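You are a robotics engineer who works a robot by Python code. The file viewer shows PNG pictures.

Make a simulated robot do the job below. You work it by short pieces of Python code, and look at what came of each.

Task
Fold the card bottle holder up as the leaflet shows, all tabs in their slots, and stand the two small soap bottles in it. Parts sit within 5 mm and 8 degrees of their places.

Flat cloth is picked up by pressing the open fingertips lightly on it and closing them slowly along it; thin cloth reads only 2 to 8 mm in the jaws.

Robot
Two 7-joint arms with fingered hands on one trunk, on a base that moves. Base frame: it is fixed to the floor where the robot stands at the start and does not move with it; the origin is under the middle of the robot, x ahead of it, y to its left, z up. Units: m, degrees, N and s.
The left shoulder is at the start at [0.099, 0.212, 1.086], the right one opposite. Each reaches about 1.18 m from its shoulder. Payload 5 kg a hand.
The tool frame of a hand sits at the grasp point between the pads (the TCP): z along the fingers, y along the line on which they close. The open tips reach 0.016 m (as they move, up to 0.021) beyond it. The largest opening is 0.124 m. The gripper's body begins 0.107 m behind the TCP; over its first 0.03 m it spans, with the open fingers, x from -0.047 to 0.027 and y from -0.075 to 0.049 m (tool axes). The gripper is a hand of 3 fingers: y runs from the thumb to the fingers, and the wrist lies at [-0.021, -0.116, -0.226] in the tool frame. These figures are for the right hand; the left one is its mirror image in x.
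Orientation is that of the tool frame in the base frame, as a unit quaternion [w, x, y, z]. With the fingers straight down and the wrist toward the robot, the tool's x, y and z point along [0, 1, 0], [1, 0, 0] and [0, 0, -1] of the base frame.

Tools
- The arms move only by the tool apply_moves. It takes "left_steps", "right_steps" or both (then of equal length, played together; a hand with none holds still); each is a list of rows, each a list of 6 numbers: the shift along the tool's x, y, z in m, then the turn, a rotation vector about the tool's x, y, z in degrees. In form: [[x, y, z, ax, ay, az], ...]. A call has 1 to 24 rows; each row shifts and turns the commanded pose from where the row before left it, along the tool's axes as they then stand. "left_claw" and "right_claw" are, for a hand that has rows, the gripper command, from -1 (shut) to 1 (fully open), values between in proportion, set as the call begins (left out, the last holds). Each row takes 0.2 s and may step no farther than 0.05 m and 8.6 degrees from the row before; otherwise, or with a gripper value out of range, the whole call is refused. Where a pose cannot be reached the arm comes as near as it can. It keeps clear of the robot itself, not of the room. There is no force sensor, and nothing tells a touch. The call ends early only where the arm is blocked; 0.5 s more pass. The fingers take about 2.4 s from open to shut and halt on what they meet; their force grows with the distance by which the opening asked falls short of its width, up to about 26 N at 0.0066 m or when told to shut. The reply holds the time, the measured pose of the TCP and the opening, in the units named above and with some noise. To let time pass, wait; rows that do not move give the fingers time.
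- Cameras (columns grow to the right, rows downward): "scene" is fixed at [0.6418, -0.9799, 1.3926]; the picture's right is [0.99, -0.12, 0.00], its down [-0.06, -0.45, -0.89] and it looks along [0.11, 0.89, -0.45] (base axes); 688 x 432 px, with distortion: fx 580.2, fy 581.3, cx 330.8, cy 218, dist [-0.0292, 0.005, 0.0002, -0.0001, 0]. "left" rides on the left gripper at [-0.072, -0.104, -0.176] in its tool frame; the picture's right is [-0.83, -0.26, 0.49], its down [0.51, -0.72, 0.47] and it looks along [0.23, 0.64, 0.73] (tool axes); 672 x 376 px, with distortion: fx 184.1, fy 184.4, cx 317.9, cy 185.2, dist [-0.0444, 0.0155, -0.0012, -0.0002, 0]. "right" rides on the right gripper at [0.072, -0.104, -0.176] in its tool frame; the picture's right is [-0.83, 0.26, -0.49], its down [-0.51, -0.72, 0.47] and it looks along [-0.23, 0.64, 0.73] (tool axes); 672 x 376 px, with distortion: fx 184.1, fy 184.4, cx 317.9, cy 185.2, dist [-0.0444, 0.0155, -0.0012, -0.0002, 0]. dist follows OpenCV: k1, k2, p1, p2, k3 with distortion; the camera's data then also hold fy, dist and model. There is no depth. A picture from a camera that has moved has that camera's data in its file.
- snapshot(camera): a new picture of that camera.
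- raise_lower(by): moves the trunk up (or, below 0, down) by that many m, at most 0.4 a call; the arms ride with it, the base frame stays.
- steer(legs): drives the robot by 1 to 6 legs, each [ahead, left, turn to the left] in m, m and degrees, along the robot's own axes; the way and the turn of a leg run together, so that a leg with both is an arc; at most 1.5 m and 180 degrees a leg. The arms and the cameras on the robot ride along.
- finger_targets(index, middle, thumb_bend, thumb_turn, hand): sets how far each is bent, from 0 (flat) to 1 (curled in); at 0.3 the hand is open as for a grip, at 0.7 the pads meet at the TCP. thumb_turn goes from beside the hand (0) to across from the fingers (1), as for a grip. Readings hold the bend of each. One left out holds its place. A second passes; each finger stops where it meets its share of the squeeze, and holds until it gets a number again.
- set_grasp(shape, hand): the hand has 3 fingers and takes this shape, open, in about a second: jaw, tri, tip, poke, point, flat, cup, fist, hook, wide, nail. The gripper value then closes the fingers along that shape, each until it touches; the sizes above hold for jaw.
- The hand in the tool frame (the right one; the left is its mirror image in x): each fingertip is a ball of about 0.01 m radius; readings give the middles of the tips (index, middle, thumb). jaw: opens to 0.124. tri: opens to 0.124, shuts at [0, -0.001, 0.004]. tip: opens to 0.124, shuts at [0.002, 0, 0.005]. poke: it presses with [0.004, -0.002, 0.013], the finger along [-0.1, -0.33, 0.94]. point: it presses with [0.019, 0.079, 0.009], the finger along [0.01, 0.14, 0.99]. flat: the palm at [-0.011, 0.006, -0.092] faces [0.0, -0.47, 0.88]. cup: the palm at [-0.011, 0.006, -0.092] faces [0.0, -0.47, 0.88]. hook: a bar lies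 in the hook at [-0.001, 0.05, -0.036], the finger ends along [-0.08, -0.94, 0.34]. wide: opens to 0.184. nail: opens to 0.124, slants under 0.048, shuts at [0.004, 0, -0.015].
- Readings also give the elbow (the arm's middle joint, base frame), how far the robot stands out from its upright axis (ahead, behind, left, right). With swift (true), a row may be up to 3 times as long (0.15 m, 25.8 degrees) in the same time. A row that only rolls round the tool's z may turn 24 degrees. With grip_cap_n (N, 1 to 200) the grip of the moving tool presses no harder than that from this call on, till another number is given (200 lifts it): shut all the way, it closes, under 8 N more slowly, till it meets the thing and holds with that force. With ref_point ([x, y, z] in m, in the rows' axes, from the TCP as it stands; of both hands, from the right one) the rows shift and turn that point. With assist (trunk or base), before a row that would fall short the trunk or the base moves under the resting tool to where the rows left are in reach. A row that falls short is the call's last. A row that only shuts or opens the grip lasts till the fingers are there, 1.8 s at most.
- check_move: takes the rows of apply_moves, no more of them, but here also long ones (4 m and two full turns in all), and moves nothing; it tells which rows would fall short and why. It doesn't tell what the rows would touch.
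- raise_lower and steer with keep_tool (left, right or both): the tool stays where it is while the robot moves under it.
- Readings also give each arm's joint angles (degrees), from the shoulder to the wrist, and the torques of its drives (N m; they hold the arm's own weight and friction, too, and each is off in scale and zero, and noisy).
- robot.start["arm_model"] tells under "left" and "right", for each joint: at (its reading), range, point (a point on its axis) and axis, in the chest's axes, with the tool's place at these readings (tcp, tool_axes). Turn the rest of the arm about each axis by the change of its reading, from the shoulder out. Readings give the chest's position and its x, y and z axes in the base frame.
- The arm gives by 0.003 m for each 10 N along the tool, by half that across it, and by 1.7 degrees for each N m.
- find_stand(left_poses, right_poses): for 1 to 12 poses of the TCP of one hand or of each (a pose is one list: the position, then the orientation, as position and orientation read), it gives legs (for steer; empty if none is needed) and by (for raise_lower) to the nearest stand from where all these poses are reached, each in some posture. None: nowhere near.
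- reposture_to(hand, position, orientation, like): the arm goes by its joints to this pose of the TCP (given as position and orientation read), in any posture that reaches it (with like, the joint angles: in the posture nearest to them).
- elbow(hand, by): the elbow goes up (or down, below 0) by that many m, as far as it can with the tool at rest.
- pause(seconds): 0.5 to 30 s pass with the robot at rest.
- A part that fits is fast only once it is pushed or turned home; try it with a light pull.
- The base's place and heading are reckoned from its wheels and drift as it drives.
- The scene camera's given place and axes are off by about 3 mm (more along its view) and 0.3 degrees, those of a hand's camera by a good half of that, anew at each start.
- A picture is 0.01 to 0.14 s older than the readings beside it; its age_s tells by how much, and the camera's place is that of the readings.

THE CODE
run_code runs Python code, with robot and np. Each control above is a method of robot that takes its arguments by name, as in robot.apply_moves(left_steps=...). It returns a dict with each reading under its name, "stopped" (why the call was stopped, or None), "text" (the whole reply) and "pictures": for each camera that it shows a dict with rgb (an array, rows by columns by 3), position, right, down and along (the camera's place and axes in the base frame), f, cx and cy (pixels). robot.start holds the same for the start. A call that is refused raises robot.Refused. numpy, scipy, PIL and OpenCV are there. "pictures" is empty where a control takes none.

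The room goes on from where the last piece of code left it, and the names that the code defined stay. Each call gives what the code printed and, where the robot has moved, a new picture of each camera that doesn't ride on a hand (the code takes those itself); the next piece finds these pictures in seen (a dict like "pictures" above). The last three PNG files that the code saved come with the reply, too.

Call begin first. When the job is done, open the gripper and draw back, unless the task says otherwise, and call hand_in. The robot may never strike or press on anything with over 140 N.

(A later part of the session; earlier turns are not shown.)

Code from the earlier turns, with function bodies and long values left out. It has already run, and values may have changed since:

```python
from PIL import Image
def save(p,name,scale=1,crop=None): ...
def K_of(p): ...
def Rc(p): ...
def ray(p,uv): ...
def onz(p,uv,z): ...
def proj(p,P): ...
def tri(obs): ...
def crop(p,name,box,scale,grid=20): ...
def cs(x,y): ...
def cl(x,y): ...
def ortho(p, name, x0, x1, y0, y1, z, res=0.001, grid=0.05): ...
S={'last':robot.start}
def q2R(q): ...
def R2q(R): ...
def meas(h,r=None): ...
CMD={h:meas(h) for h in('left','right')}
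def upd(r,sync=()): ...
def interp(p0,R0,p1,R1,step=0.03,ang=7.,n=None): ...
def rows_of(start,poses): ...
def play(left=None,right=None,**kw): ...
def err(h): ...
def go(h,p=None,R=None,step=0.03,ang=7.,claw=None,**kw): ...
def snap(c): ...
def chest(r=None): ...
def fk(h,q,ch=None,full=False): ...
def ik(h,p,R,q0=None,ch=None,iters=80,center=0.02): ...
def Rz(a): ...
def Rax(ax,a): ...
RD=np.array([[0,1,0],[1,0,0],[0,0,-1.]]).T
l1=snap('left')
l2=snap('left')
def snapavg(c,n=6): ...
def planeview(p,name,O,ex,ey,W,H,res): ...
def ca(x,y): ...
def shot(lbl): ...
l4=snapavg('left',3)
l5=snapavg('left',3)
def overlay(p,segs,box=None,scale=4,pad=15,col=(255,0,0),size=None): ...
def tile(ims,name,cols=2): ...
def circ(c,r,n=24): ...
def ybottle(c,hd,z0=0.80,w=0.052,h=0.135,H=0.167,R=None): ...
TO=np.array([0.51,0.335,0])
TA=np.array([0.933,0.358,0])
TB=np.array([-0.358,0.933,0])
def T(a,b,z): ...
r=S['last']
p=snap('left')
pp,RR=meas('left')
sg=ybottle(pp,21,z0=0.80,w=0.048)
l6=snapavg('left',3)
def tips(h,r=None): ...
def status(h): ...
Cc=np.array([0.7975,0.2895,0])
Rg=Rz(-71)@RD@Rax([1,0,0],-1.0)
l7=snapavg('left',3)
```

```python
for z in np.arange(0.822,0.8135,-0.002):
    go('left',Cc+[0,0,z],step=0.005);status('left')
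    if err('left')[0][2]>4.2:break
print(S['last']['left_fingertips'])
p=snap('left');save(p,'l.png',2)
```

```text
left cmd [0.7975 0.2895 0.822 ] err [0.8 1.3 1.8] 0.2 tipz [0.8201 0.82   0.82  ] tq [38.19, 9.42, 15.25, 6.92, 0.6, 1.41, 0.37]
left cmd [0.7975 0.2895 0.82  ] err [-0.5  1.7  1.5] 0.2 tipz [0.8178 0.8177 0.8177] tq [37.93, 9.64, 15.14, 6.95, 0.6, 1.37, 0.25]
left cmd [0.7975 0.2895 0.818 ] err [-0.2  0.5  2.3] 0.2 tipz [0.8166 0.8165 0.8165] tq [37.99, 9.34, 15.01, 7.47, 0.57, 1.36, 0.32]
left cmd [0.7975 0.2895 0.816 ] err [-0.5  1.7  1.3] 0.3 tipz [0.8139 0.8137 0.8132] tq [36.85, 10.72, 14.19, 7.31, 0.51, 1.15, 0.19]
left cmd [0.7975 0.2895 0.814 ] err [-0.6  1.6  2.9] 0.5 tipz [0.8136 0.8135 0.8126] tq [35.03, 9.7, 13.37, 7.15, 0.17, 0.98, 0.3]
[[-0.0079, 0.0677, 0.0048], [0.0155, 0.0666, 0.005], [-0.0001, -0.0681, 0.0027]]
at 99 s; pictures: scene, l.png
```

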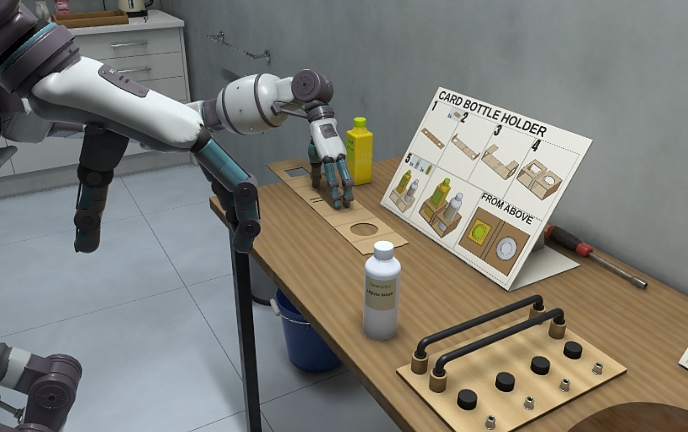

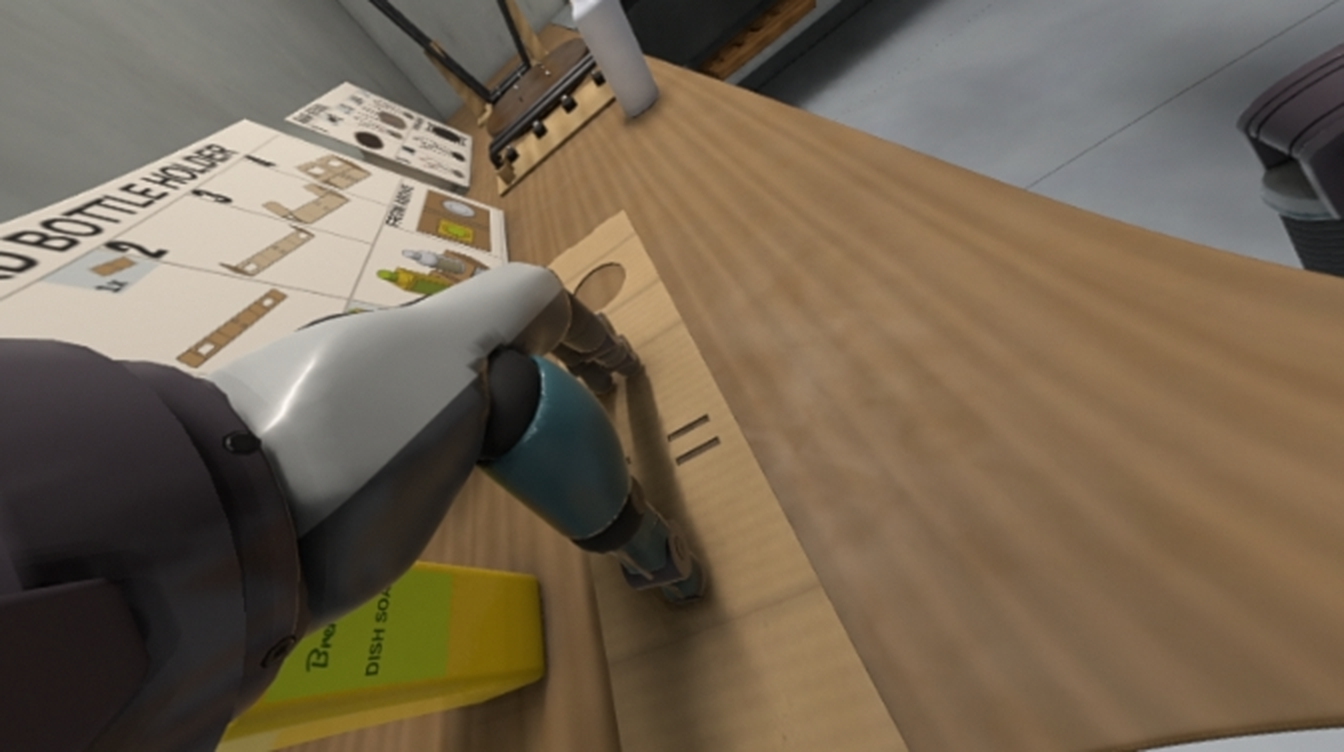

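```python
from scipy.ndimage import map_coordinates,gaussian_filter
D=dict(B=0.089,W=0.054,T=0.083,F=0.0506,tab=0.003,hw=0.055,su=0.008,sw=0.005,sv=0.028,sl=0.029,tl=0.024,rr=0.030,sq=0.0275,th=0.0025)
def cardframe(c):
    R=Rz(c['hd']);return np.array([c['x'],c['y'],c['z']]),R   # columns: v(away), u(left), w(up)
def CW(c,u,v,w):
    O,R=cardframe(c);return O+R@np.array([v,u,w])
def chain(c,s,d=None):
    d=d or D;k='l' if s>0 else 'r';p=np.array([d['B'],0.]);a=0;out=[]
    for i,L in enumerate((d['W'],d['T'],d['F'])):
        a+=c.get(k+str(i+1),0);e=np.array([np.cos(np.radians(a)),np.sin(np.radians(a))]);out.append((p,e,np.array([-e[1],e[0]]),L));p=p+L*e
    return out
def cardsegs(c,d=None,off=0.,creases=True):
    # lines on the inner face (off=0), or the outer (off=-th)
    d=d or D;hw=d['hw'];segs={}
    for sv in(-1,1):
        segs['base%+d'%sv]=[CW(c,-d['B'],sv*hw,off),CW(c,d['B'],sv*hw,off)]
    for s in(1,-1):
        k='l' if s>0 else 'r'
        for sv in(-1,1):
            q=[CW(c,s*d['su']+a*d['sw']/2,sv*d['sv']+b*d['sl']/2,0) for a,b in((1,1),(1,-1),(-1,-1),(-1,1),(1,1))]
            for j in range(4):segs['slot%s%+d%d'%(k,sv,j)]=q[j:j+2]
        for i,(p,e,n,L) in enumerate(chain(c,s,d)):
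            f=lambda t,v:CW(c,s*(p+t*e+off*n)[0],v,(p+t*e+off*n)[1])
            for sv in(-1,1):segs['%s%d%+d'%(k,i+1,sv)]=[f(0,sv*hw),f(L,sv*hw)]
            if creases:segs['crease%s%d'%(k,i+1)]=[f(0,-hw),f(0,hw)]
            if i==1:
                if s>0:
                    q=[f(L/2+a*d['sq'],b*d['sq']) for a,b in((1,1),(1,-1),(-1,-1),(-1,1),(1,1))]
                    for j in range(4):segs['holel%d'%j]=q[j:j+2]
                else:
                    q=[f(L/2+d['rr']*np.cos(t),d['rr']*np.sin(t)) for t in np.linspace(0,2*np.pi,25)]
                    for j in range(24):segs['holer%d'%j]=q[j:j+2]
            if i==2:
                vs=[-hw,-d['sv']-d['tl']/2,-d['sv']+d['tl']/2,d['sv']-d['tl']/2,d['sv']+d['tl']/2,hw]
                for j in range(5):
                    t=L+(d['tab'] if j%2 else 0);segs['end%s%d'%(k,j)]=[f(t,vs[j]),f(t,vs[j+1])]
    return segs
C=dict(x=0.7975,y=0.2895,z=0.8025,hd=18.6)
tile([overlay(p,list(cardsegs(C).values()),size=(700,500)) for p in(l1,l2,l6,l7)],'a.png')
```

```text
at 99 s; pictures: a.png
```

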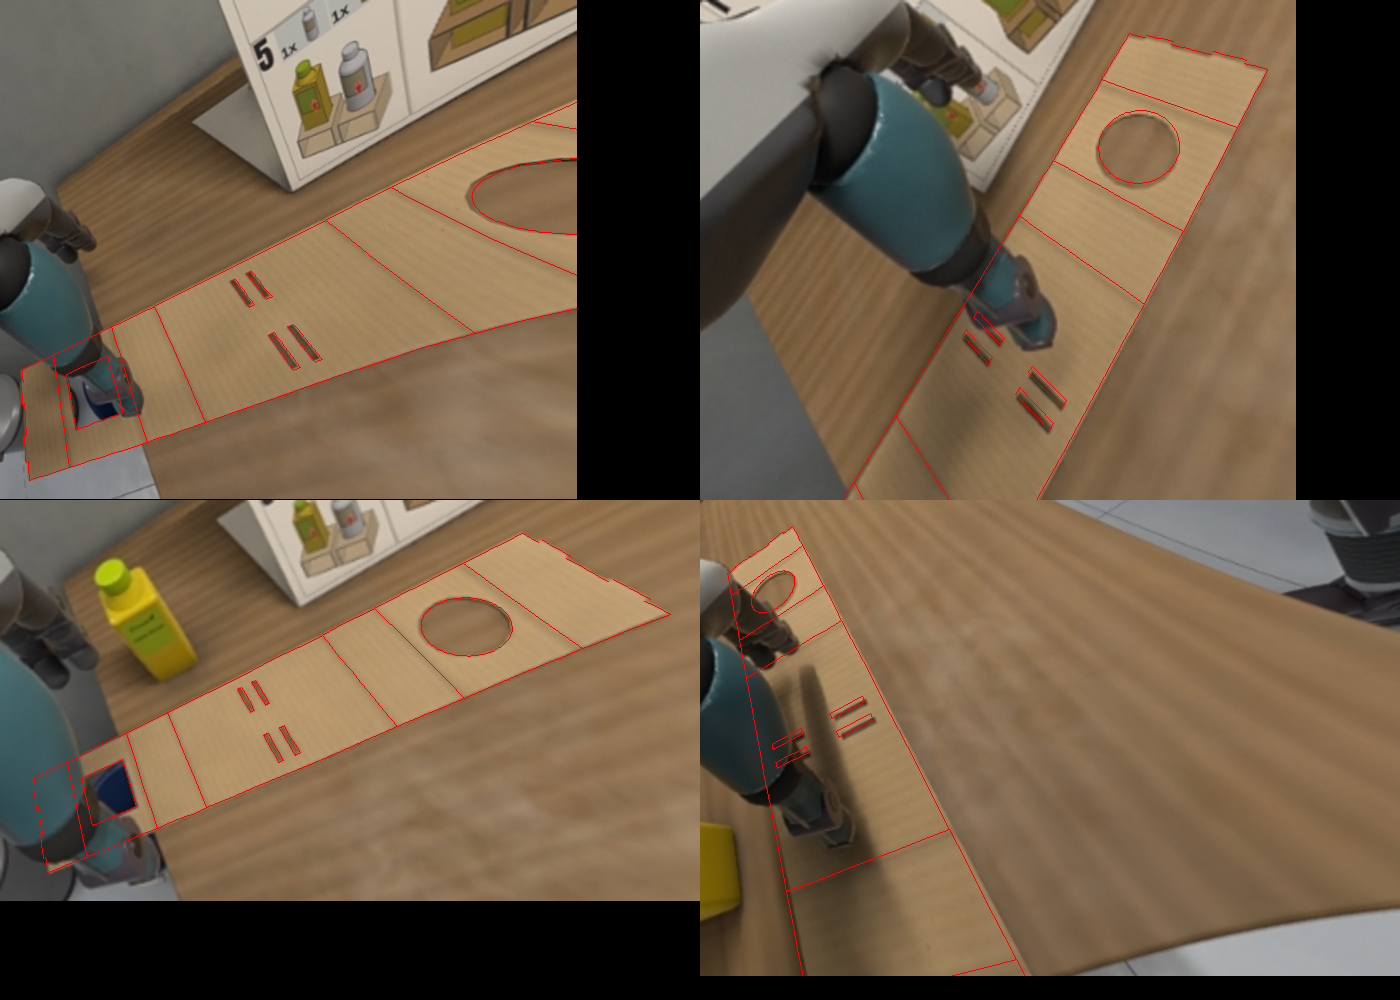

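```python
def toT(P): P=np.array(P)-TO;return np.array([P@TA,P@TB,P[2]])
for p,uvs in((l7,[(900,170),(1200,302),(1344,349)]),(l4,[(847,420),(906,745),(812,240)]),(l5,[(797,447),(918,750)]),(l6,[(706,570),(772,748),(1100,738),(1340,713)])):
    print([toT(onz(p,(u/2-.25,v/2-.25),0.80)) for u,v in uvs])
print(toT([C['x'],C['y'],0]))
go('left',Cc+[0,0,0.8125],step=0.005);status('left')
go('left',Cc+[0,0,0.8125]-0.05*TA-0.015*TB,step=0.008);status('left')
p=snap('left');save(p,'l.png',2)
```

```text
[array([ 0.0002, -0.2568,  0.8   ]), array([ 0.0034, -0.0885,  0.8   ]), array([ 0.0033, -0.0574,  0.8   ])]
[array([ 0.0036, -0.4022,  0.8   ]), array([ 0.0038, -0.1354,  0.8   ]), array([ 0.0039, -0.6901,  0.8   ])]
[array([ 0.0032, -0.4415,  0.8   ]), array([ 0.0054, -0.2035,  0.8   ])]
[array([0.1661, 0.0052, 0.8   ]), array([0.0323, 0.0035, 0.8   ]), array([ 0.004 , -0.1909,  0.8   ]), array([ 0.0054, -0.2821,  0.8   ])]
[ 0.2519 -0.1454  0.    ]
left cmd [0.7975 0.2895 0.8125] err [0.2 0.7 3.9] 0.6 tipz [0.813  0.8125 0.8122] tq [32.78, 8.46, 11.78, 7.41, 0.22, 0.97, 0.29]
left cmd [0.7562 0.2576 0.8125] err [ 2.7 -0.4  5. ] 0.5 tipz [0.814  0.8142 0.8125] tq [30.27, 8.95, 11.67, 6.91, 0.43, 0.42, 0.39]
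at 104 s; pictures: scene, l.png
```

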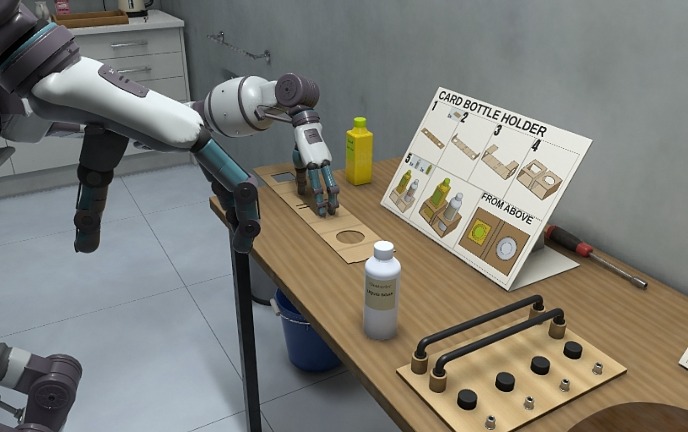

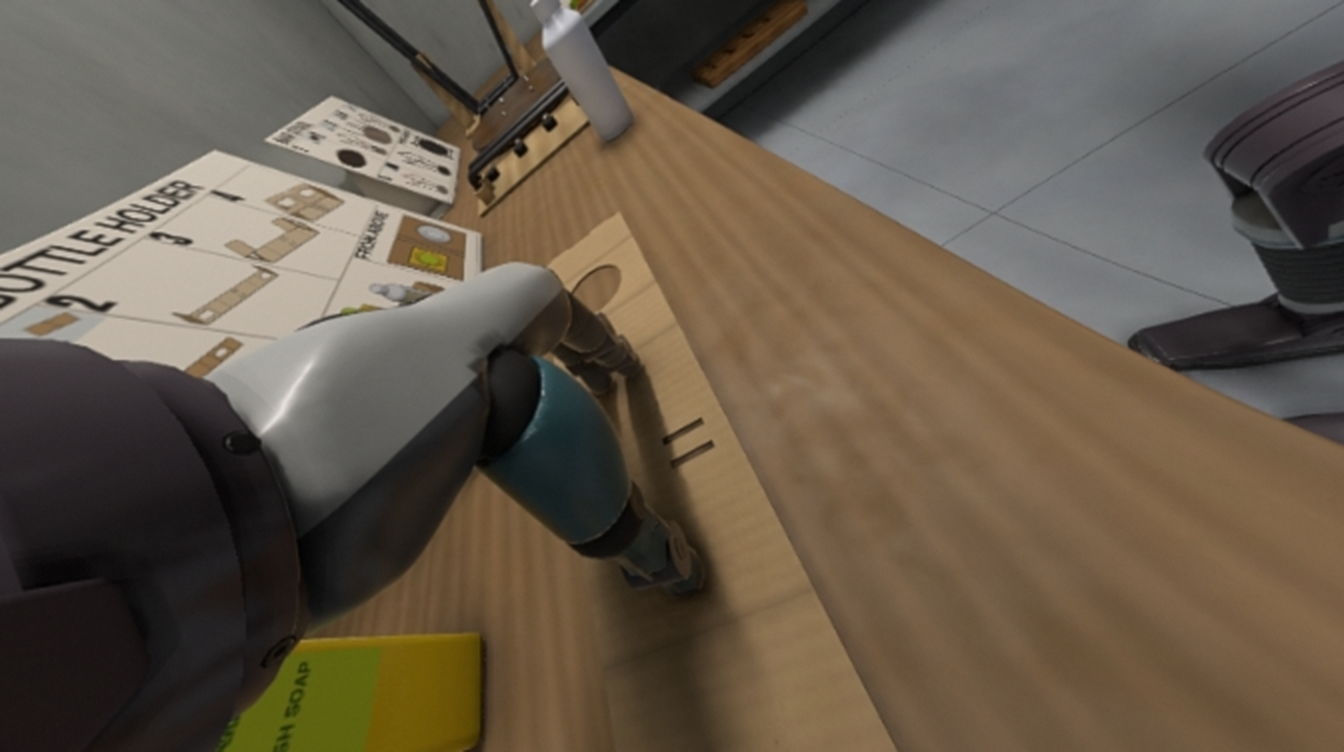

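```python
go('left',T(0.07,-0.225,0.8130),Rz(2.4)@Rg,step=0.012);status('left')
p=snap('left');pp,RR=meas('left')
C=dict(x=pp[0],y=pp[1],z=0.8025,hd=21)
edge=[[T(0.004,0.004,0.8),T(0.004,-0.7,0.8)],[T(0.004,0.004,0.8),T(0.3,0.004,0.8)]]
overlay(p,list(cardsegs(C).values())+edge,box=(200,0,672,376),scale=3).save('a.png')
```

```text
left cmd [0.6559 0.1501 0.813 ] err [1.5 1.5 4.6] 0.2 tipz [0.8141 0.8133 0.813 ] tq [26.86, 8.9, 10.82, 6.35, 0.49, 0.65, 0.3]
at 109 s; pictures: scene, a.png
```

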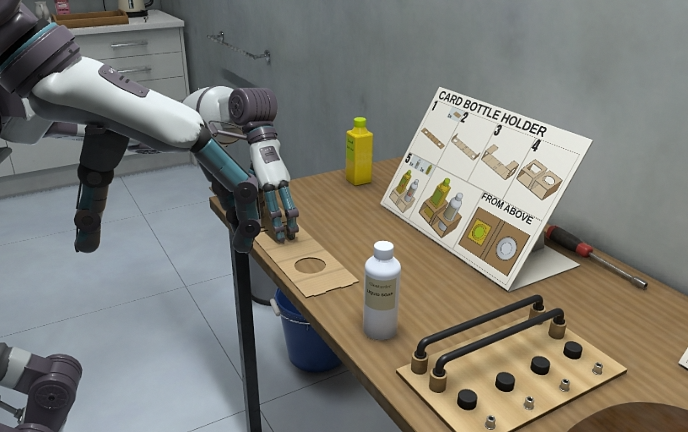

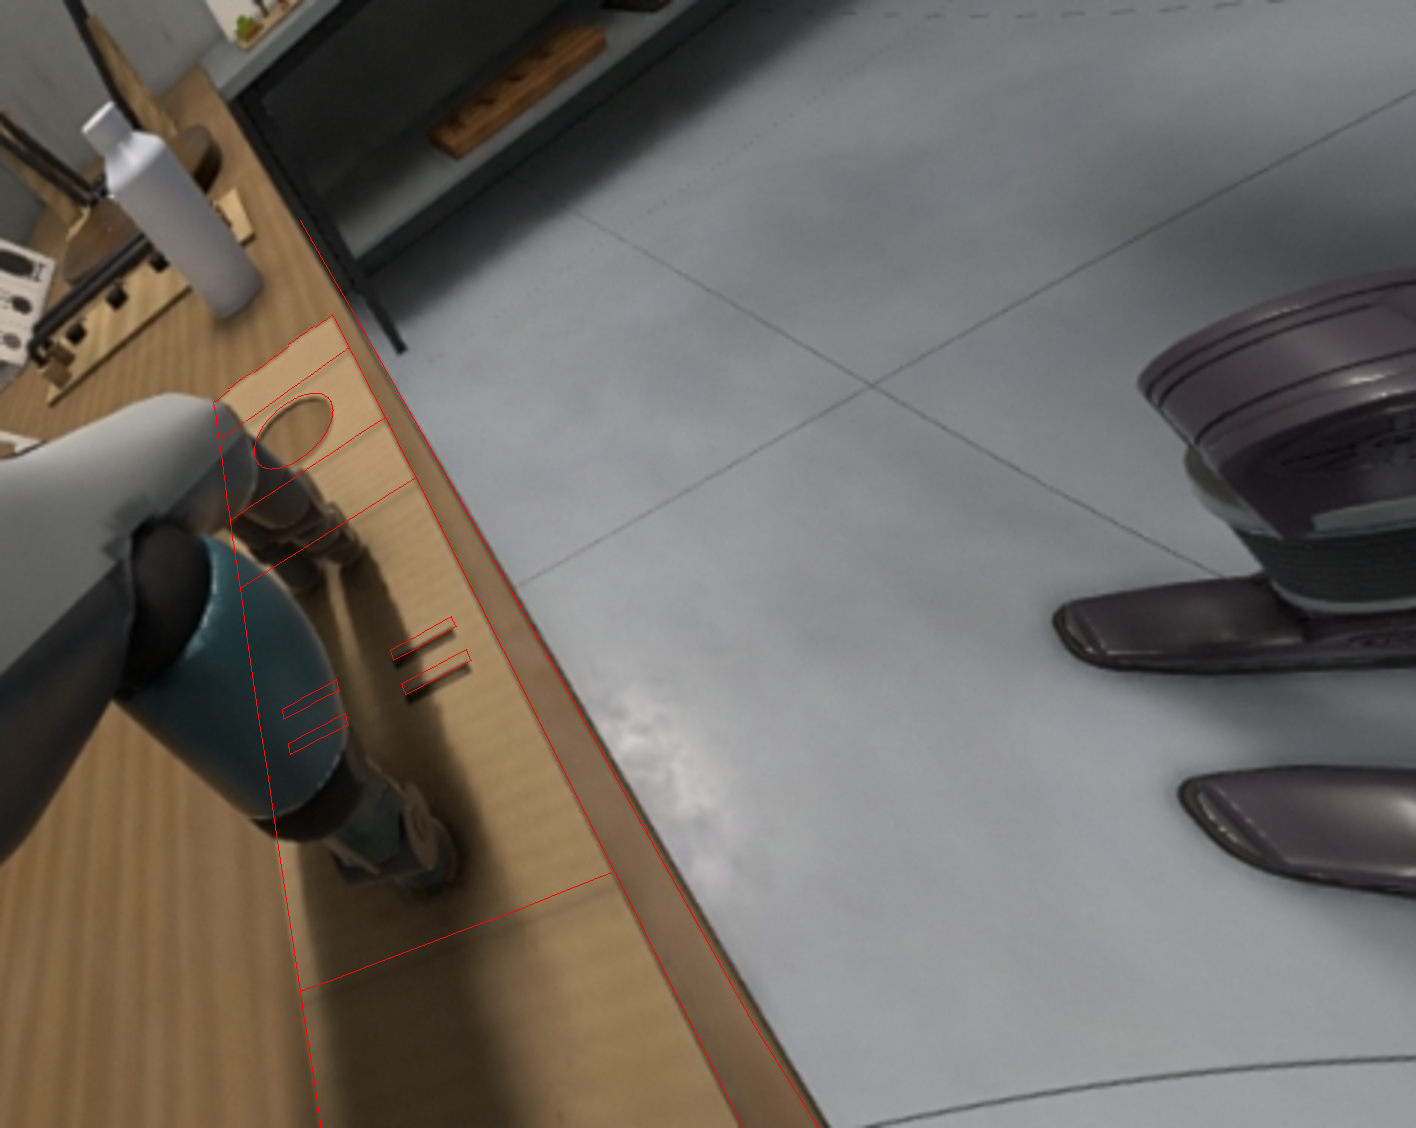

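```python
go('left',T(0.032,-0.232,0.8132),step=0.008);status('left')
go('left',T(0.032,-0.232,0.86),step=0.015)
go('left',T(0.08,-0.15,0.92),Rz(0)@RD,ang=6)
l8=snapavg('left',3)
p0=T(0.034,-0.229,0);C=dict(x=p0[0],y=p0[1],z=0.8025,hd=21)
overlay(l8,list(cardsegs(C).values())+edge,box=(200,0,672,376),scale=3).save('a.png')
```

```text
left cmd [0.6229 0.13   0.8132] err [1.5 0.7 4.1] 0.2 tipz [0.8138 0.8131 0.8127] tq [27.58, 9.58, 11.12, 5.72, 0.32, 1.02, 0.42]
at 117 s; pictures: scene, a.png
```

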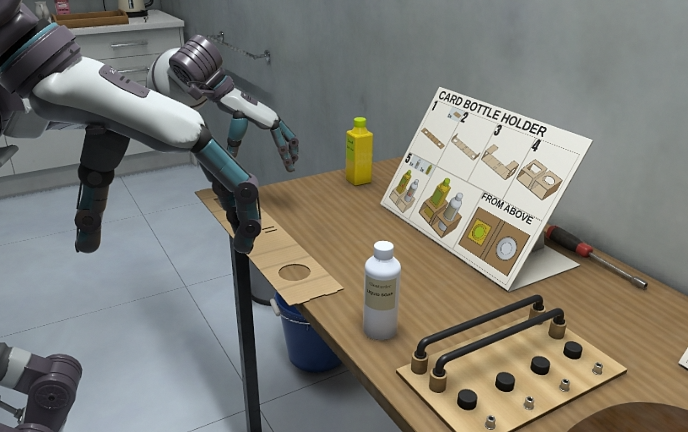

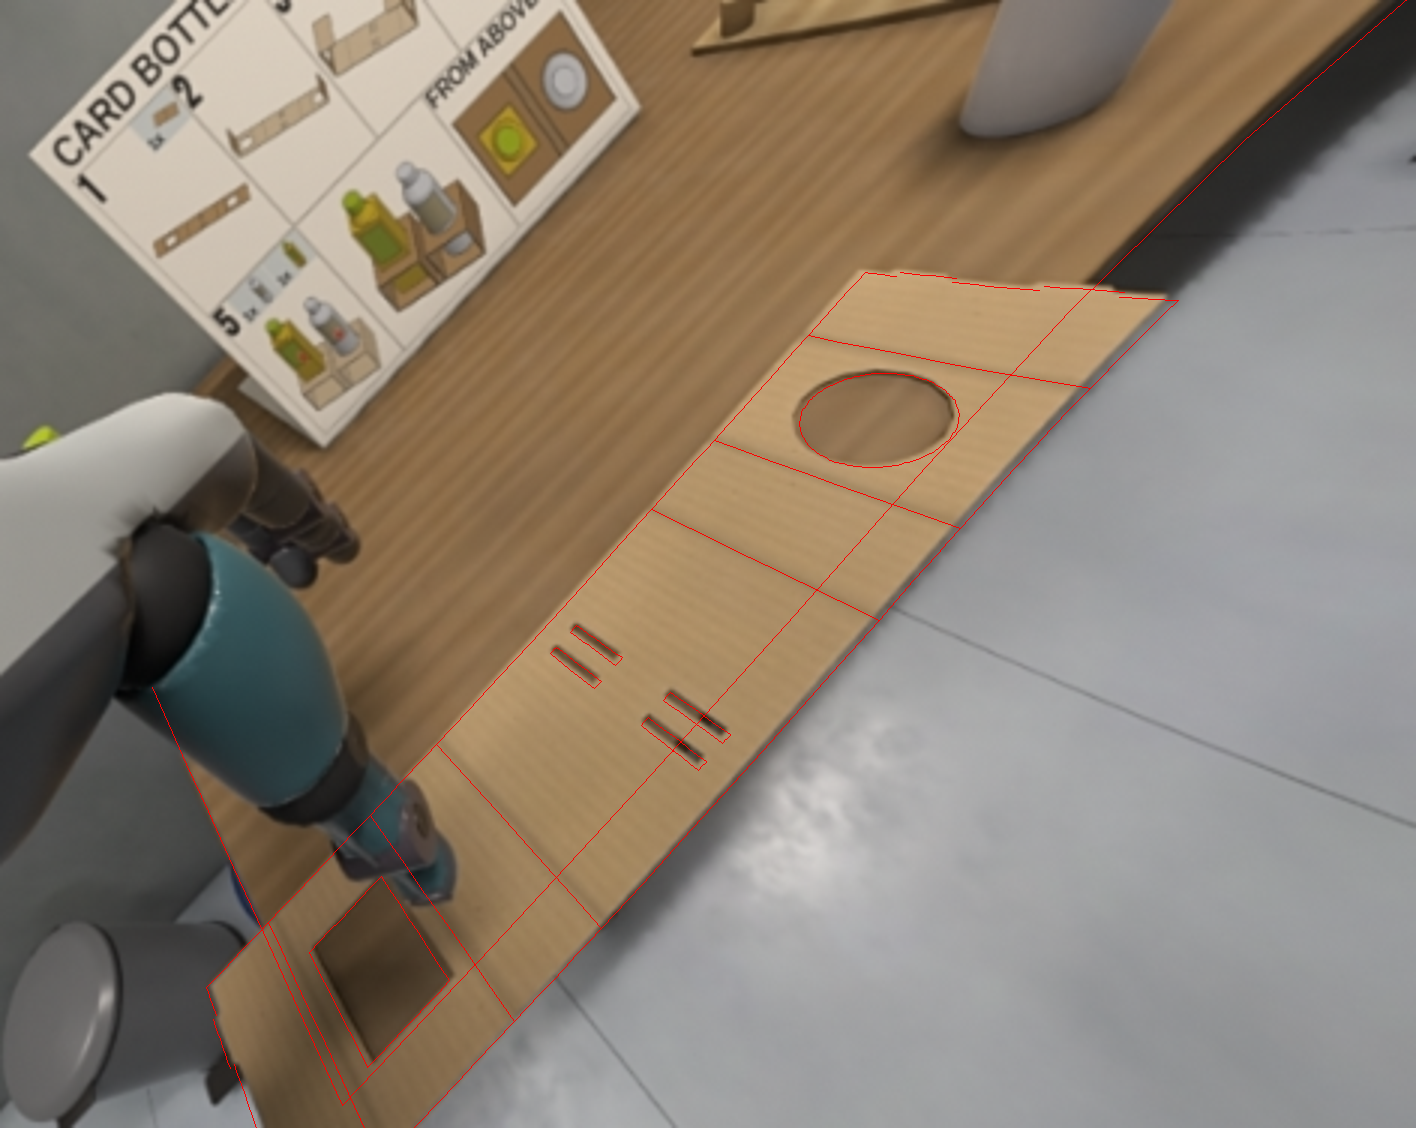

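```python
p0=T(0.036,-0.229,0);C=dict(x=p0[0],y=p0[1],z=0.8025,hd=21)
go('left',T(0.0,-0.05,1.05),Rz(10)@RD)
for h in('left','right'):
    upd(robot.set_grasp(shape='point',hand=h))
    upd(robot.finger_targets(index=0.05,middle=1,thumb_bend=0.9,thumb_turn=1,hand=h))
r=upd(robot.pause(seconds=2))
for h in('left','right'):print(r[h+'_bend'],r[h+'_fingertips'])
pl=snap('left');pr=snap('right');tile([Image.fromarray(pl['rgb']),Image.fromarray(pr['rgb'])],'a.png')
```

```text
[0.05, 1.0, 0.94, 0.95] [[-0.0152, 0.1122, -0.0232], [0.0139, -0.0088, -0.0696], [-0.0111, 0.0321, -0.026]]
[0.05, 1.0, 0.94, 0.95] [[0.0151, 0.1121, -0.0228], [-0.0138, -0.0083, -0.0695], [0.0104, 0.0318, -0.0262]]
at 129 s; pictures: scene, a.png
```

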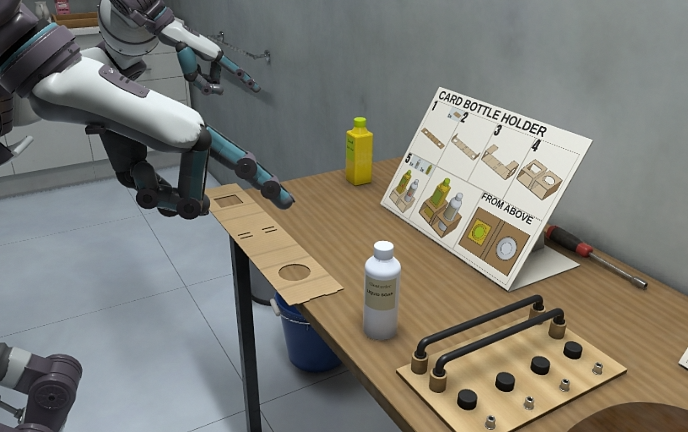

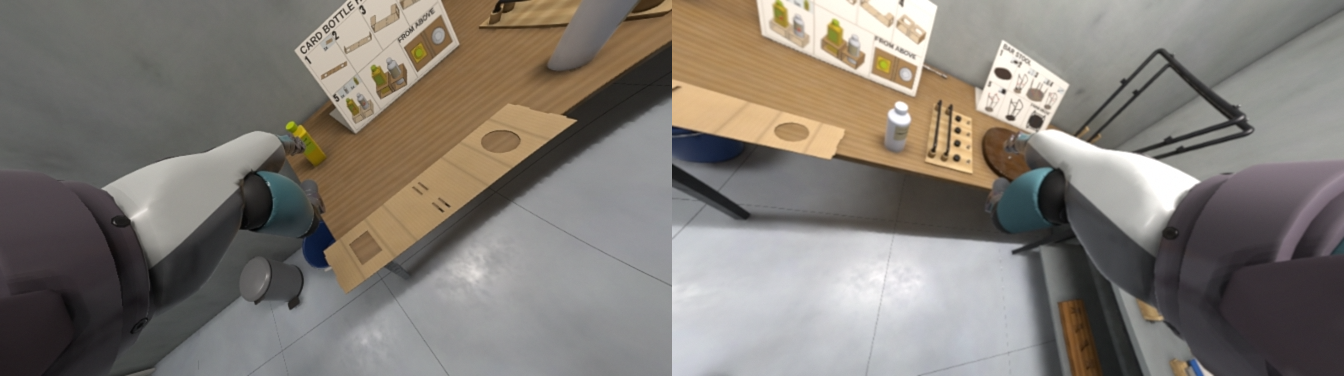

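```python
def unit(v): v=np.array(v,float);return v/np.linalg.norm(v)
def mir(h,v): v=np.array(v,float);return v*np.array([-1,1,1]) if h=='left' else v
TIP=np.array([0.0151,0.1121,-0.0228]);FD=unit([0.04,0.68,0.73])
def frame(d,n):
    d=unit(d);n=unit(np.array(n,float)-d*(d@np.array(n,float)));return np.array([d,n,np.cross(d,n)]).T
def fR(h,d,n): return frame(d,n)@frame(mir(h,FD),[0,-0.73,0.68]).T
def fpose(h,tip,R): return (np.array(tip)-R@mir(h,TIP),R)
def cv_(u,v,w): return Rz(C['hd'])@np.array([v,u,w],float)
def toC(P,c=None):
    O,R=cardframe(c or C);q=(np.array(P)-O)@R;return q[...,[1,0,2]]
def caps(a,b,r,n=5): return [list(np.array(a)+(np.array(b)-np.array(a))*t)+[r] for t in np.linspace(0,1,n)]
BODY=(caps((0.012,-0.06,-0.145),(0.012,0.04,-0.097),0.018)+caps((-0.02,-0.06,-0.145),(-0.02,0.04,-0.097),0.018)+caps((-0.021,-0.07,-0.165),(-0.021,-0.116,-0.226),0.042,3)+[[0.072,-0.104,-0.176,0.03]])
HM=np.array(caps(TIP,(0.010,0.047,-0.092),0.0108,10)+caps((-0.015,0.047,-0.092),(-0.015,0.035,-0.027),0.012)+caps((-0.015,0.035,-0.027),(-0.014,0,-0.035),0.012,3)
   +caps((0,-0.04,-0.11),(0,-0.045,-0.06),0.018,4)+caps((0,-0.045,-0.06),(0.005,-0.02,-0.03),0.014,3)+caps((0.005,-0.02,-0.03),(0.01,0.032,-0.026),0.012,4)+BODY)
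def spheres(h,pose,M=None):
    M=HM if M is None else M
    return mir(h,M[:,:3])@pose[1].T+pose[0],M[:,3]
def boxd(P,lo,hi):
    d=np.maximum(np.array(lo)-P,P-np.array(hi));return np.linalg.norm(np.maximum(d,0),axis=1)+np.minimum(d.max(1),0)
def clear(h,pose,c=None,other=None,M=None,skip=2):
    c=c or C;P,r=spheres(h,pose,M);out={}
    Q=np.stack([(P-TO)@TA,(P-TO)@TB,P[:,2]],1)
    out['table']=(boxd(Q,[0.002,-2,0.765],[0.62,0.004,0.80])-r)[skip:].min()
    out['tiptable']=(boxd(Q,[0.002,-2,0.765],[0.62,0.004,0.80])-r)[:max(skip,1)].min()
    out['white']=(boxd(Q,[0.06,-0.67,0.8],[0.115,-0.61,0.99])-r).min()
    U=toC(P,c);dm=9
    for s in(1,-1):
        for p,e,n,L in chain(c,s):
            x=np.stack([s*U[:,0],U[:,2]],1)-p
            dm=min(dm,(boxd(np.stack([x@e,x@n,U[:,1]],1),[0,-D['th'],-D['hw']],[L+0.002,0,D['hw']])-r)[skip:].min())
    out['card']=min(dm,(boxd(U,[-D['B'],-D['hw'],-D['th']],[D['B'],D['hw'],0])-r)[skip:].min())
    if other is not None:
        P2,r2=spheres('left' if h=='right' else 'right',other)
        out['hand']=(np.linalg.norm(P[:,None]-P2[None],axis=2)-r[:,None]-r2[None]).min()
    return {k:round(float(v)*1000,1) for k,v in out.items()}
def dirv(yaw,pitch): # yaw to the left from straight ahead (card frame), pitch down
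    y,p=np.radians([yaw,pitch]);return cv_(np.sin(y)*np.cos(p),np.cos(y)*np.cos(p),-np.sin(p))
def pushtip(c,s,i,rho,v,gap=0.):
    p,e,n,L=chain(c,s)[i];q=p+rho*e-(D['th']+0.0105+gap)*n;return CW(c,s*q[0],v,q[1])
HN={1:'left',-1:'right'}
def Rpush(s,yaw=40,pitch=0): return fR(HN[s],dirv(-s*yaw,pitch),cv_(-s,0,0))
def Rhold(s,yaw=40,pitch=50): return fR(HN[-s],dirv(s*yaw,pitch),[0,0,-1])
def chest_at(a,b,hd=21,dz=0):
    R=Rz(hd);return T(a,b,0)+R@np.array([0.083,0,1.098+dz]),R@np.array(robot.start['chest axes']).T
for a in(-0.68,-0.78,-0.86):
    ch=chest_at(a,-0.229);print('base a',a)
    s=1
    tests=[('push flap0','left',fpose('left',pushtip(C,1,2,0.038,0),Rpush(1))),
           ('push wall','left',fpose('left',pushtip(dict(C,l1=90),1,0,0.04,0),Rpush(1))),
           ('hold top','right',fpose('right',CW(C,0.18,0.042,0.0105),Rhold(1))),
           ('hold wall','right',fpose('right',CW(C,0.115,-0.015,0.0105),Rhold(1,30,30))),
           ('hold base','right',fpose('right',CW(C,-0.04,0.0,0.0105),Rhold(1)))]
    for n,h,ps_ in tests:
        q,e1,e2=ik(h,*ps_,ch=ch,iters=150);print(' ',n,q.round(0),round(e1,4),round(e2,1),toT(fk(h,q,ch,True)[2][3]),clear(h,ps_) if a==-0.68 else '')
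```

```text
base a -0.68
  push flap0 [ 72.  80. -76. 118.  58.  27.  93.] 0.0 0.0 [-0.5059  0.4485  0.999 ] {'table': 33.8, 'tiptable': 20.3, 'white': 634.9, 'card': -0.0}
  push wall [ 43.  57. -35. 130.   9.  -8. 130.] 0.0 0.0 [-0.5159  0.3727  0.8144] {'table': 31.1, 'tiptable': 31.6, 'white': 473.0, 'card': 10.2}
  hold top [101.  26. -69. 114.  49. -82.  40.] 0.0 0.0 [-0.1736 -0.6214  0.9072] {'table': 8.5, 'tiptable': 2.2, 'white': 384.2, 'card': 6.0}
  hold wall [ 87.  37. -71. 133.  16. -76.  58.] 0.0 0.0 [-0.2624 -0.7015  0.8394] {'table': 12.7, 'tiptable': 2.2, 'white': 380.3, 'card': 0.9}
  hold base [ 92.  54. -59. 128.  59. -74.  28.] 0.0 0.0 [-0.3163 -0.8099  0.9321] {'table': 11.3, 'tiptable': 2.2, 'white': 209.3, 'card': 6.5}
base a -0.78
  push flap0 [ 85.  72. -83. 107.  50.  25. 106.] 0.0 0.0 [-0.5408  0.4273  0.9722] 
  push wall [ 59.  54. -44. 117.  38.  -5. 106.] 0.0 0.0 [-0.5361  0.3528  0.8171] 
  hold top [102.  23. -66.  99.  52. -77.  29.] 0.0 0.0 [-0.2584 -0.5939  0.9166] 
  hold wall [ 90.  35. -68. 120.  23. -68.  51.] 0.0 0.0 [-0.3413 -0.6868  0.8525] 
  hold base [ 96.  48. -59. 113.  61. -73.  19.] 0.0 0.0 [-0.3732 -0.7725  0.9266] 
base a -0.86
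  push flap0 [ 50.  47. -21.  96. 128. -28.  11.] 0.0001 0.0 [-0.6441  0.3218  0.7672] 
  push wall [ 75.  52. -58. 106.  65.  -0.  85.] 0.0 0.0 [-0.5443  0.3421  0.8528] 
  hold top [104.  18. -65.  85.  54. -73.  20.] 0.0 0.0 [-0.323  -0.5591  0.9279] 
  hold wall [ 92.  32. -66. 109.  27. -62.  45.] 0.0 0.0 [-0.4006 -0.6644  0.8609] 
  hold base [ 98.  42. -58. 100.  63. -72.  11.] 0.0 0.0 [-0.417  -0.7346  0.9254]
at 129 s; pictures: none, as the robot has not moved
```

```python
r=go('left',[0.45,0.55,1.10],Rz(-95)@RD,ang=8)
pl=snap('left');print(r['left_joint angles'])
r=go('right',[0.42,-0.58,1.13],Rz(90)@RD,ang=8)
pr=snap('right');print(r['right_joint angles'])
tile([Image.fromarray(pl['rgb']),Image.fromarray(pr['rgb'])],'a.png')
```

```text
[105.9, 95.4, -41.6, 101.7, 138.1, -108.8, -69.8]
[110.7, 98.1, -42.0, 98.9, 138.9, -112.5, -66.9]
at 135 s; pictures: scene, a.png
```

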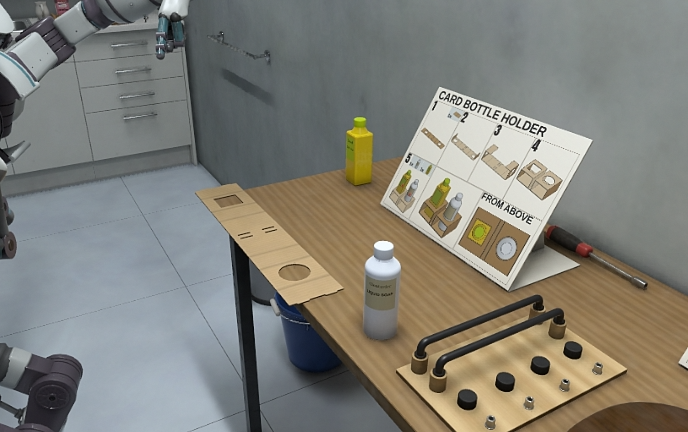

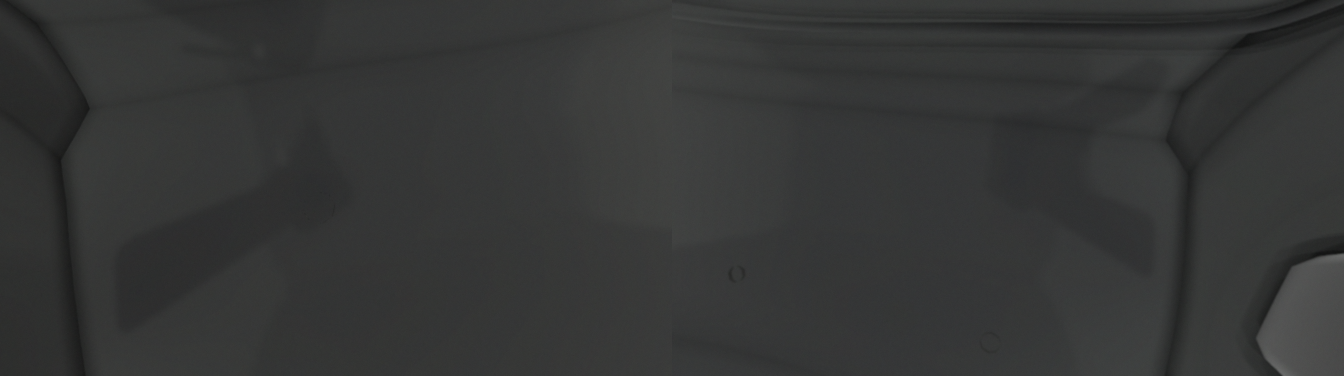

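```python
r=go('right',[0.50,-0.45,1.10],Rz(30)@Rax([0,1,0],-20)@RD,ang=8)
r=go('left',[0.40,0.25,1.05],Rz(-110)@Rax([0,1,0],-40)@RD,ang=8)
pl=snap('left');print(r['left_joint angles'])
save(pl,'a.png',2)
```

```text
[159.8, 93.8, -108.6, 123.5, 164.6, -82.6, -72.2]
at 143 s; pictures: scene, a.png
```

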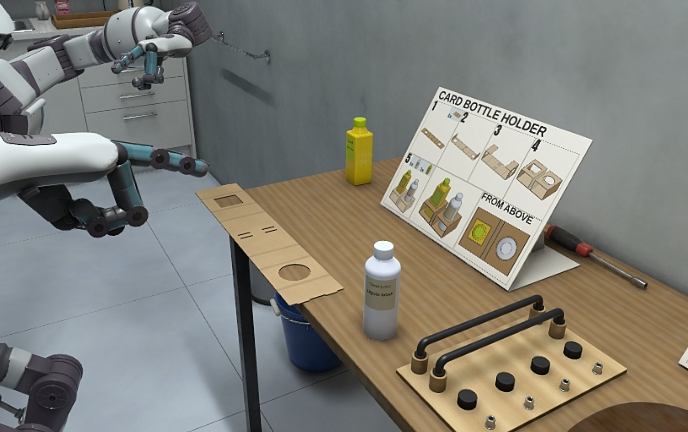

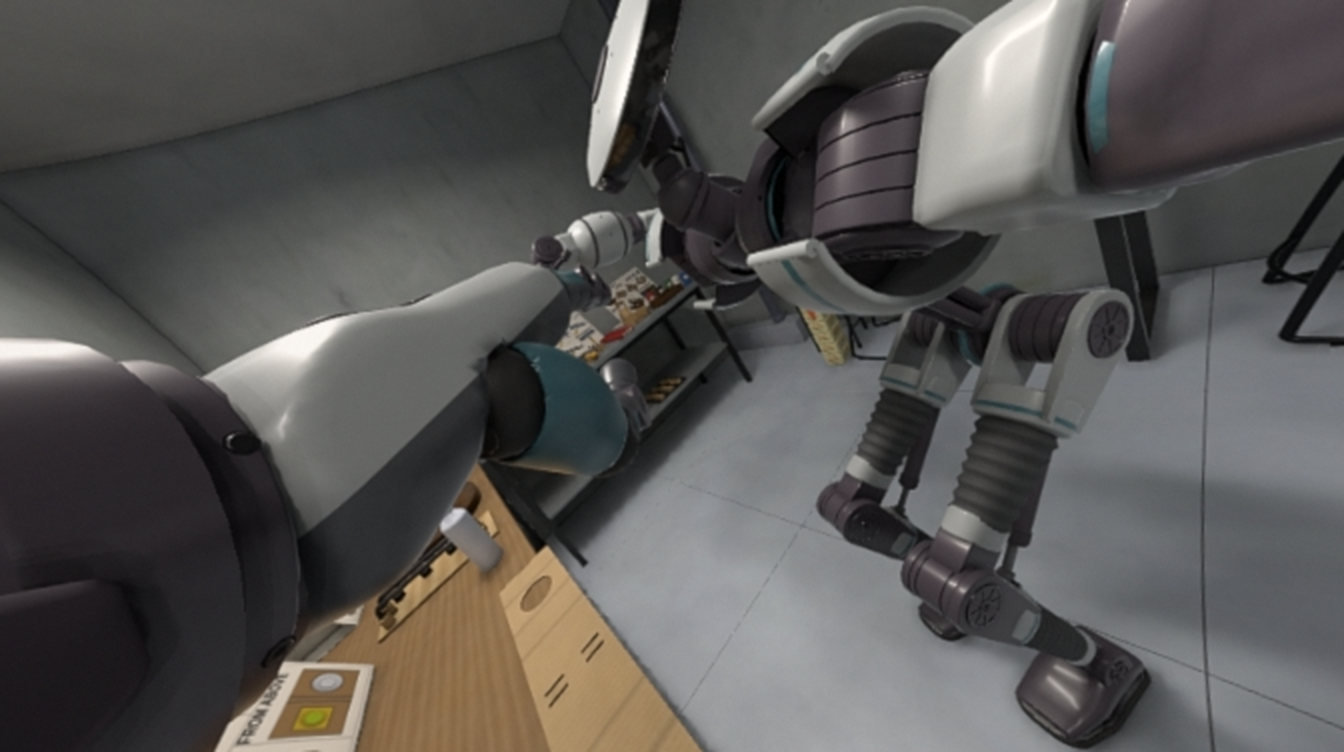

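```python
r=go('left',[0.52,0.40,1.08],Rz(-30)@Rax([0,1,0],-20)@RD,ang=8);print(r['left_joint angles'])
tgt=T(-0.76,-0.229,0);print(tgt)
r=upd(robot.steer(legs=[[float(tgt[0]),float(tgt[1]),0],[0,0,21]]),sync=('left','right'))
print(r['text'])
```

```text
[145.1, 105.6, -75.2, 129.2, 104.7, -63.1, -3.4]
[-0.1171 -0.1507  0.    ]
t: 148.8
left_position: [0.2129, 0.4527, 1.1086]
left_orientation: [0.085, 0.744, 0.646, 0.147]
left_grip_width: 0.0657
left_shape: fingers
left_bend: [0.05, 1.0, 0.94, 0.95]
left_fingertips: [[-0.0152, 0.1122, -0.0232], [0.0139, -0.0088, -0.0696], [-0.0111, 0.0321, -0.026]]
left_joint angles: [145.2, 105.7, -75.3, 129.4, 104.6, -62.9, -3.4]
left_joint torques: [5.08, -8.18, 12.51, -1.51, -0.21, 2.06, 0.54]
left_elbow: [-0.3514, 0.4903, 1.0652]
right_position: [0.511, -0.3937, 1.1007]
right_orientation: [0.057, 0.331, 0.927, 0.165]
right_grip_width: 0.0654
right_shape: fingers
right_bend: [0.05, 1.0, 0.94, 0.95]
right_fingertips: [[0.0152, 0.1116, -0.0223], [-0.0138, -0.0083, -0.0695], [0.0104, 0.0318, -0.0262]]
right_joint angles: [108.4, 116.2, -51.7, 128.1, 125.6, -47.2, -17.7]
right_joint torques: [2.84, 9.76, 15.43, -5.72, 0.54, 1.96, 0.25]
right_elbow: [0.0501, -0.7829, 1.164]
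trunk travel left (down, up): [-0.277, 0.286]
robot x, y, heading: [-0.1121, -0.1516, 20.5]
stands out: [0.613, 0.297, 0.761, 0.738]
chest position: [-0.0369, -0.1205, 1.1009]
chest axes: [[0.7562, 0.2859, -0.5886], [-0.3534, 0.9355, 0.0004], [0.5507, 0.2077, 0.8084]]
at 149 s; pictures: scene
```

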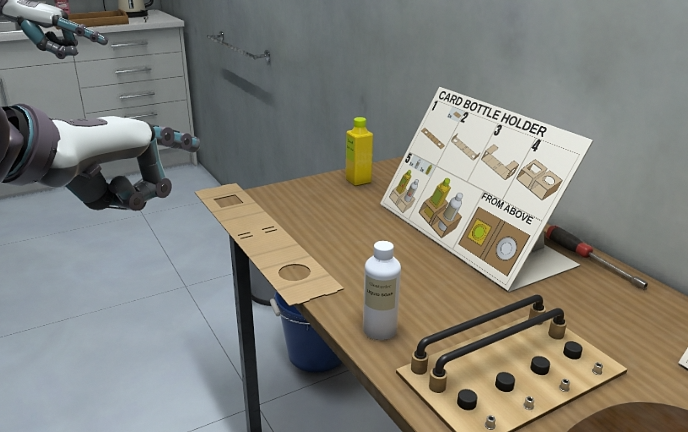

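```python
for h in('left','right'): upd(robot.elbow(hand=h,by=-0.2))
print(S['last']['left_joint angles'],S['last']['right_joint angles'],err('left'),err('right'))
def both(pl=None,pr=None,step=0.03,ang=7.,**kw):
    P={h:x for h,x in(('left',pl),('right',pr)) if x is not None}
    n=max(len(interp(*CMD[h],*P[h],step,ang)) for h in P)
    return play(**{h:interp(*CMD[h],*P[h],n=n) for h in P},**kw)
r=both((CW(C,0.20,0.0,0.13),Rz(10)@RD),(CW(C,-0.20,0.0,0.13),Rz(32)@RD))
print(r['left_joint angles'],r['right_joint angles'],err('left'),err('right'))
l9=snapavg('left',3);r9=snapavg('right',3)
tile([overlay(l9,list(cardsegs(C).values())+edge,box=(272,60,672,376),scale=2.5),overlay(r9,list(cardsegs(C).values())+edge,box=(0,60,400,376),scale=2.5)],'a.png',1)
```

```text
[168.4, 105.1, -93.9, 129.3, 101.5, -69.5, -1.7] [169.1, 108.5, -94.8, 128.0, 108.5, -69.4, -4.5] (array([-0.7,  1.2, -0.6]), 0.2) (array([-0.5,  0. ,  0.3]), 0.0)
[135.1, 55.1, -93.3, 109.4, 69.8, -66.2, 48.5] [137.1, 54.2, -96.1, 109.4, 70.0, -65.0, 49.5] (array([1.8, 0.4, 0.4]), 0.4) (array([-0.8,  1.2, -2.5]), 0.3)
at 157 s; pictures: scene, a.png
```

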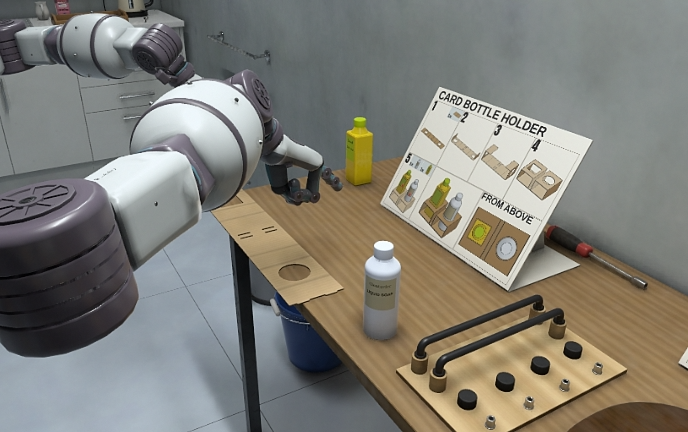

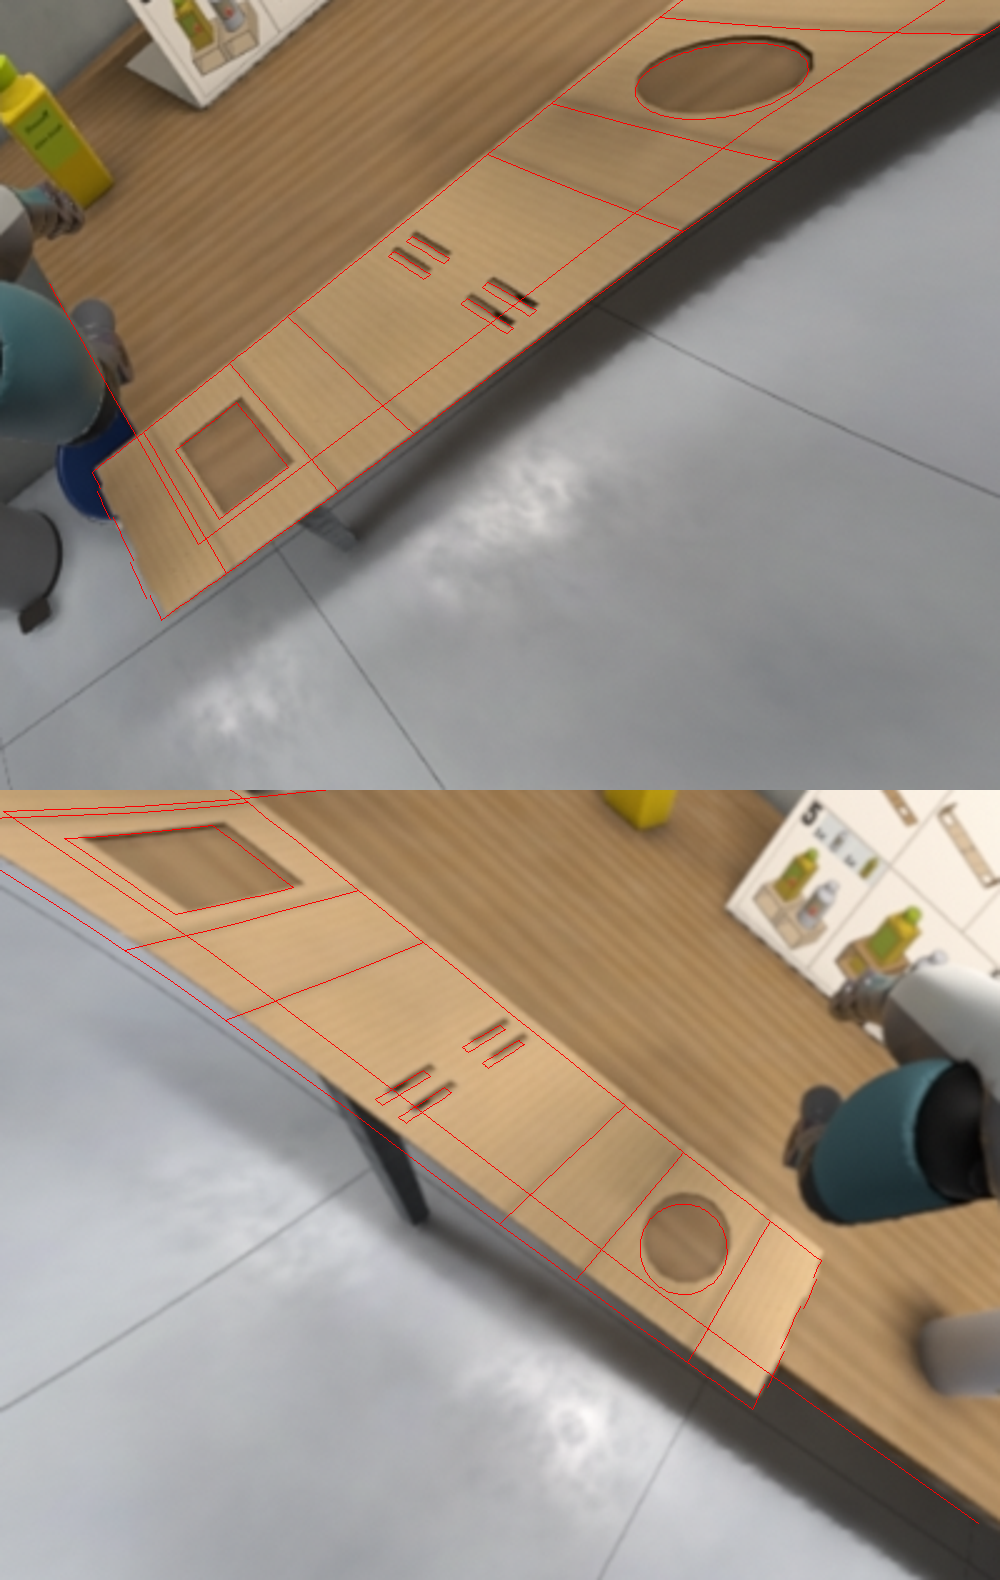

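```python
def tilt(hd,pitch=0,roll=0): return Rz(21+hd)@Rax([0,1,0],-pitch)@Rax([1,0,0],roll)@RD
views={'left':[l9],'right':[r9]}
for (u,v,w,hd,pi,ro) in [(0.16,0.06,0.06,0,0,0),(0.20,0.10,0.08,25,-10,0),(0.22,0.02,0.10,-35,10,0),(0.18,0.06,0.10,0,30,-20),(0.20,0.08,0.07,10,20,25),(0.25,0.05,0.2,-10,0,10)]:
    r=both((CW(C,u,v,w),tilt(hd,pi,ro)),(CW(C,-u,v,w),tilt(-hd,pi,-ro)),ang=8)
    upd(robot.pause(seconds=0.5))
    for h in views: views[h].append(snapavg(h,3))
    print(err('left'),err('right'))
tile([overlay(p,list(cardsegs(C).values()),box=(0,0,672,376),scale=0.7) for h in views for p in views[h][1:]],'a.png',3)
```

```text
(array([-0. , -1.3, -1.6]), 0.3) (array([ 1.5, -0.3, -2.8]), 0.3)
(array([-0.8, -2.2, -1.4]), 0.3) (array([ 0.1, -0.8, -1.7]), 0.1)
(array([-0.4, -1.1, -0.9]), 0.2) (array([ 0.7, -0.1, -0.2]), 0.1)
(array([-1.3, -1.2, -2.2]), 0.0) (array([ 0.1, -0.3, -2.5]), 0.0)
(array([ 0.9, -2. , -0.1]), 0.2) (array([ 0.4, -0.1, -1.7]), 0.1)
(array([ 0.2,  0.7, -2.4]), 0.2) (array([ 1. , -0.4, -0.9]), 0.4)
at 172 s; pictures: scene, a.png
```

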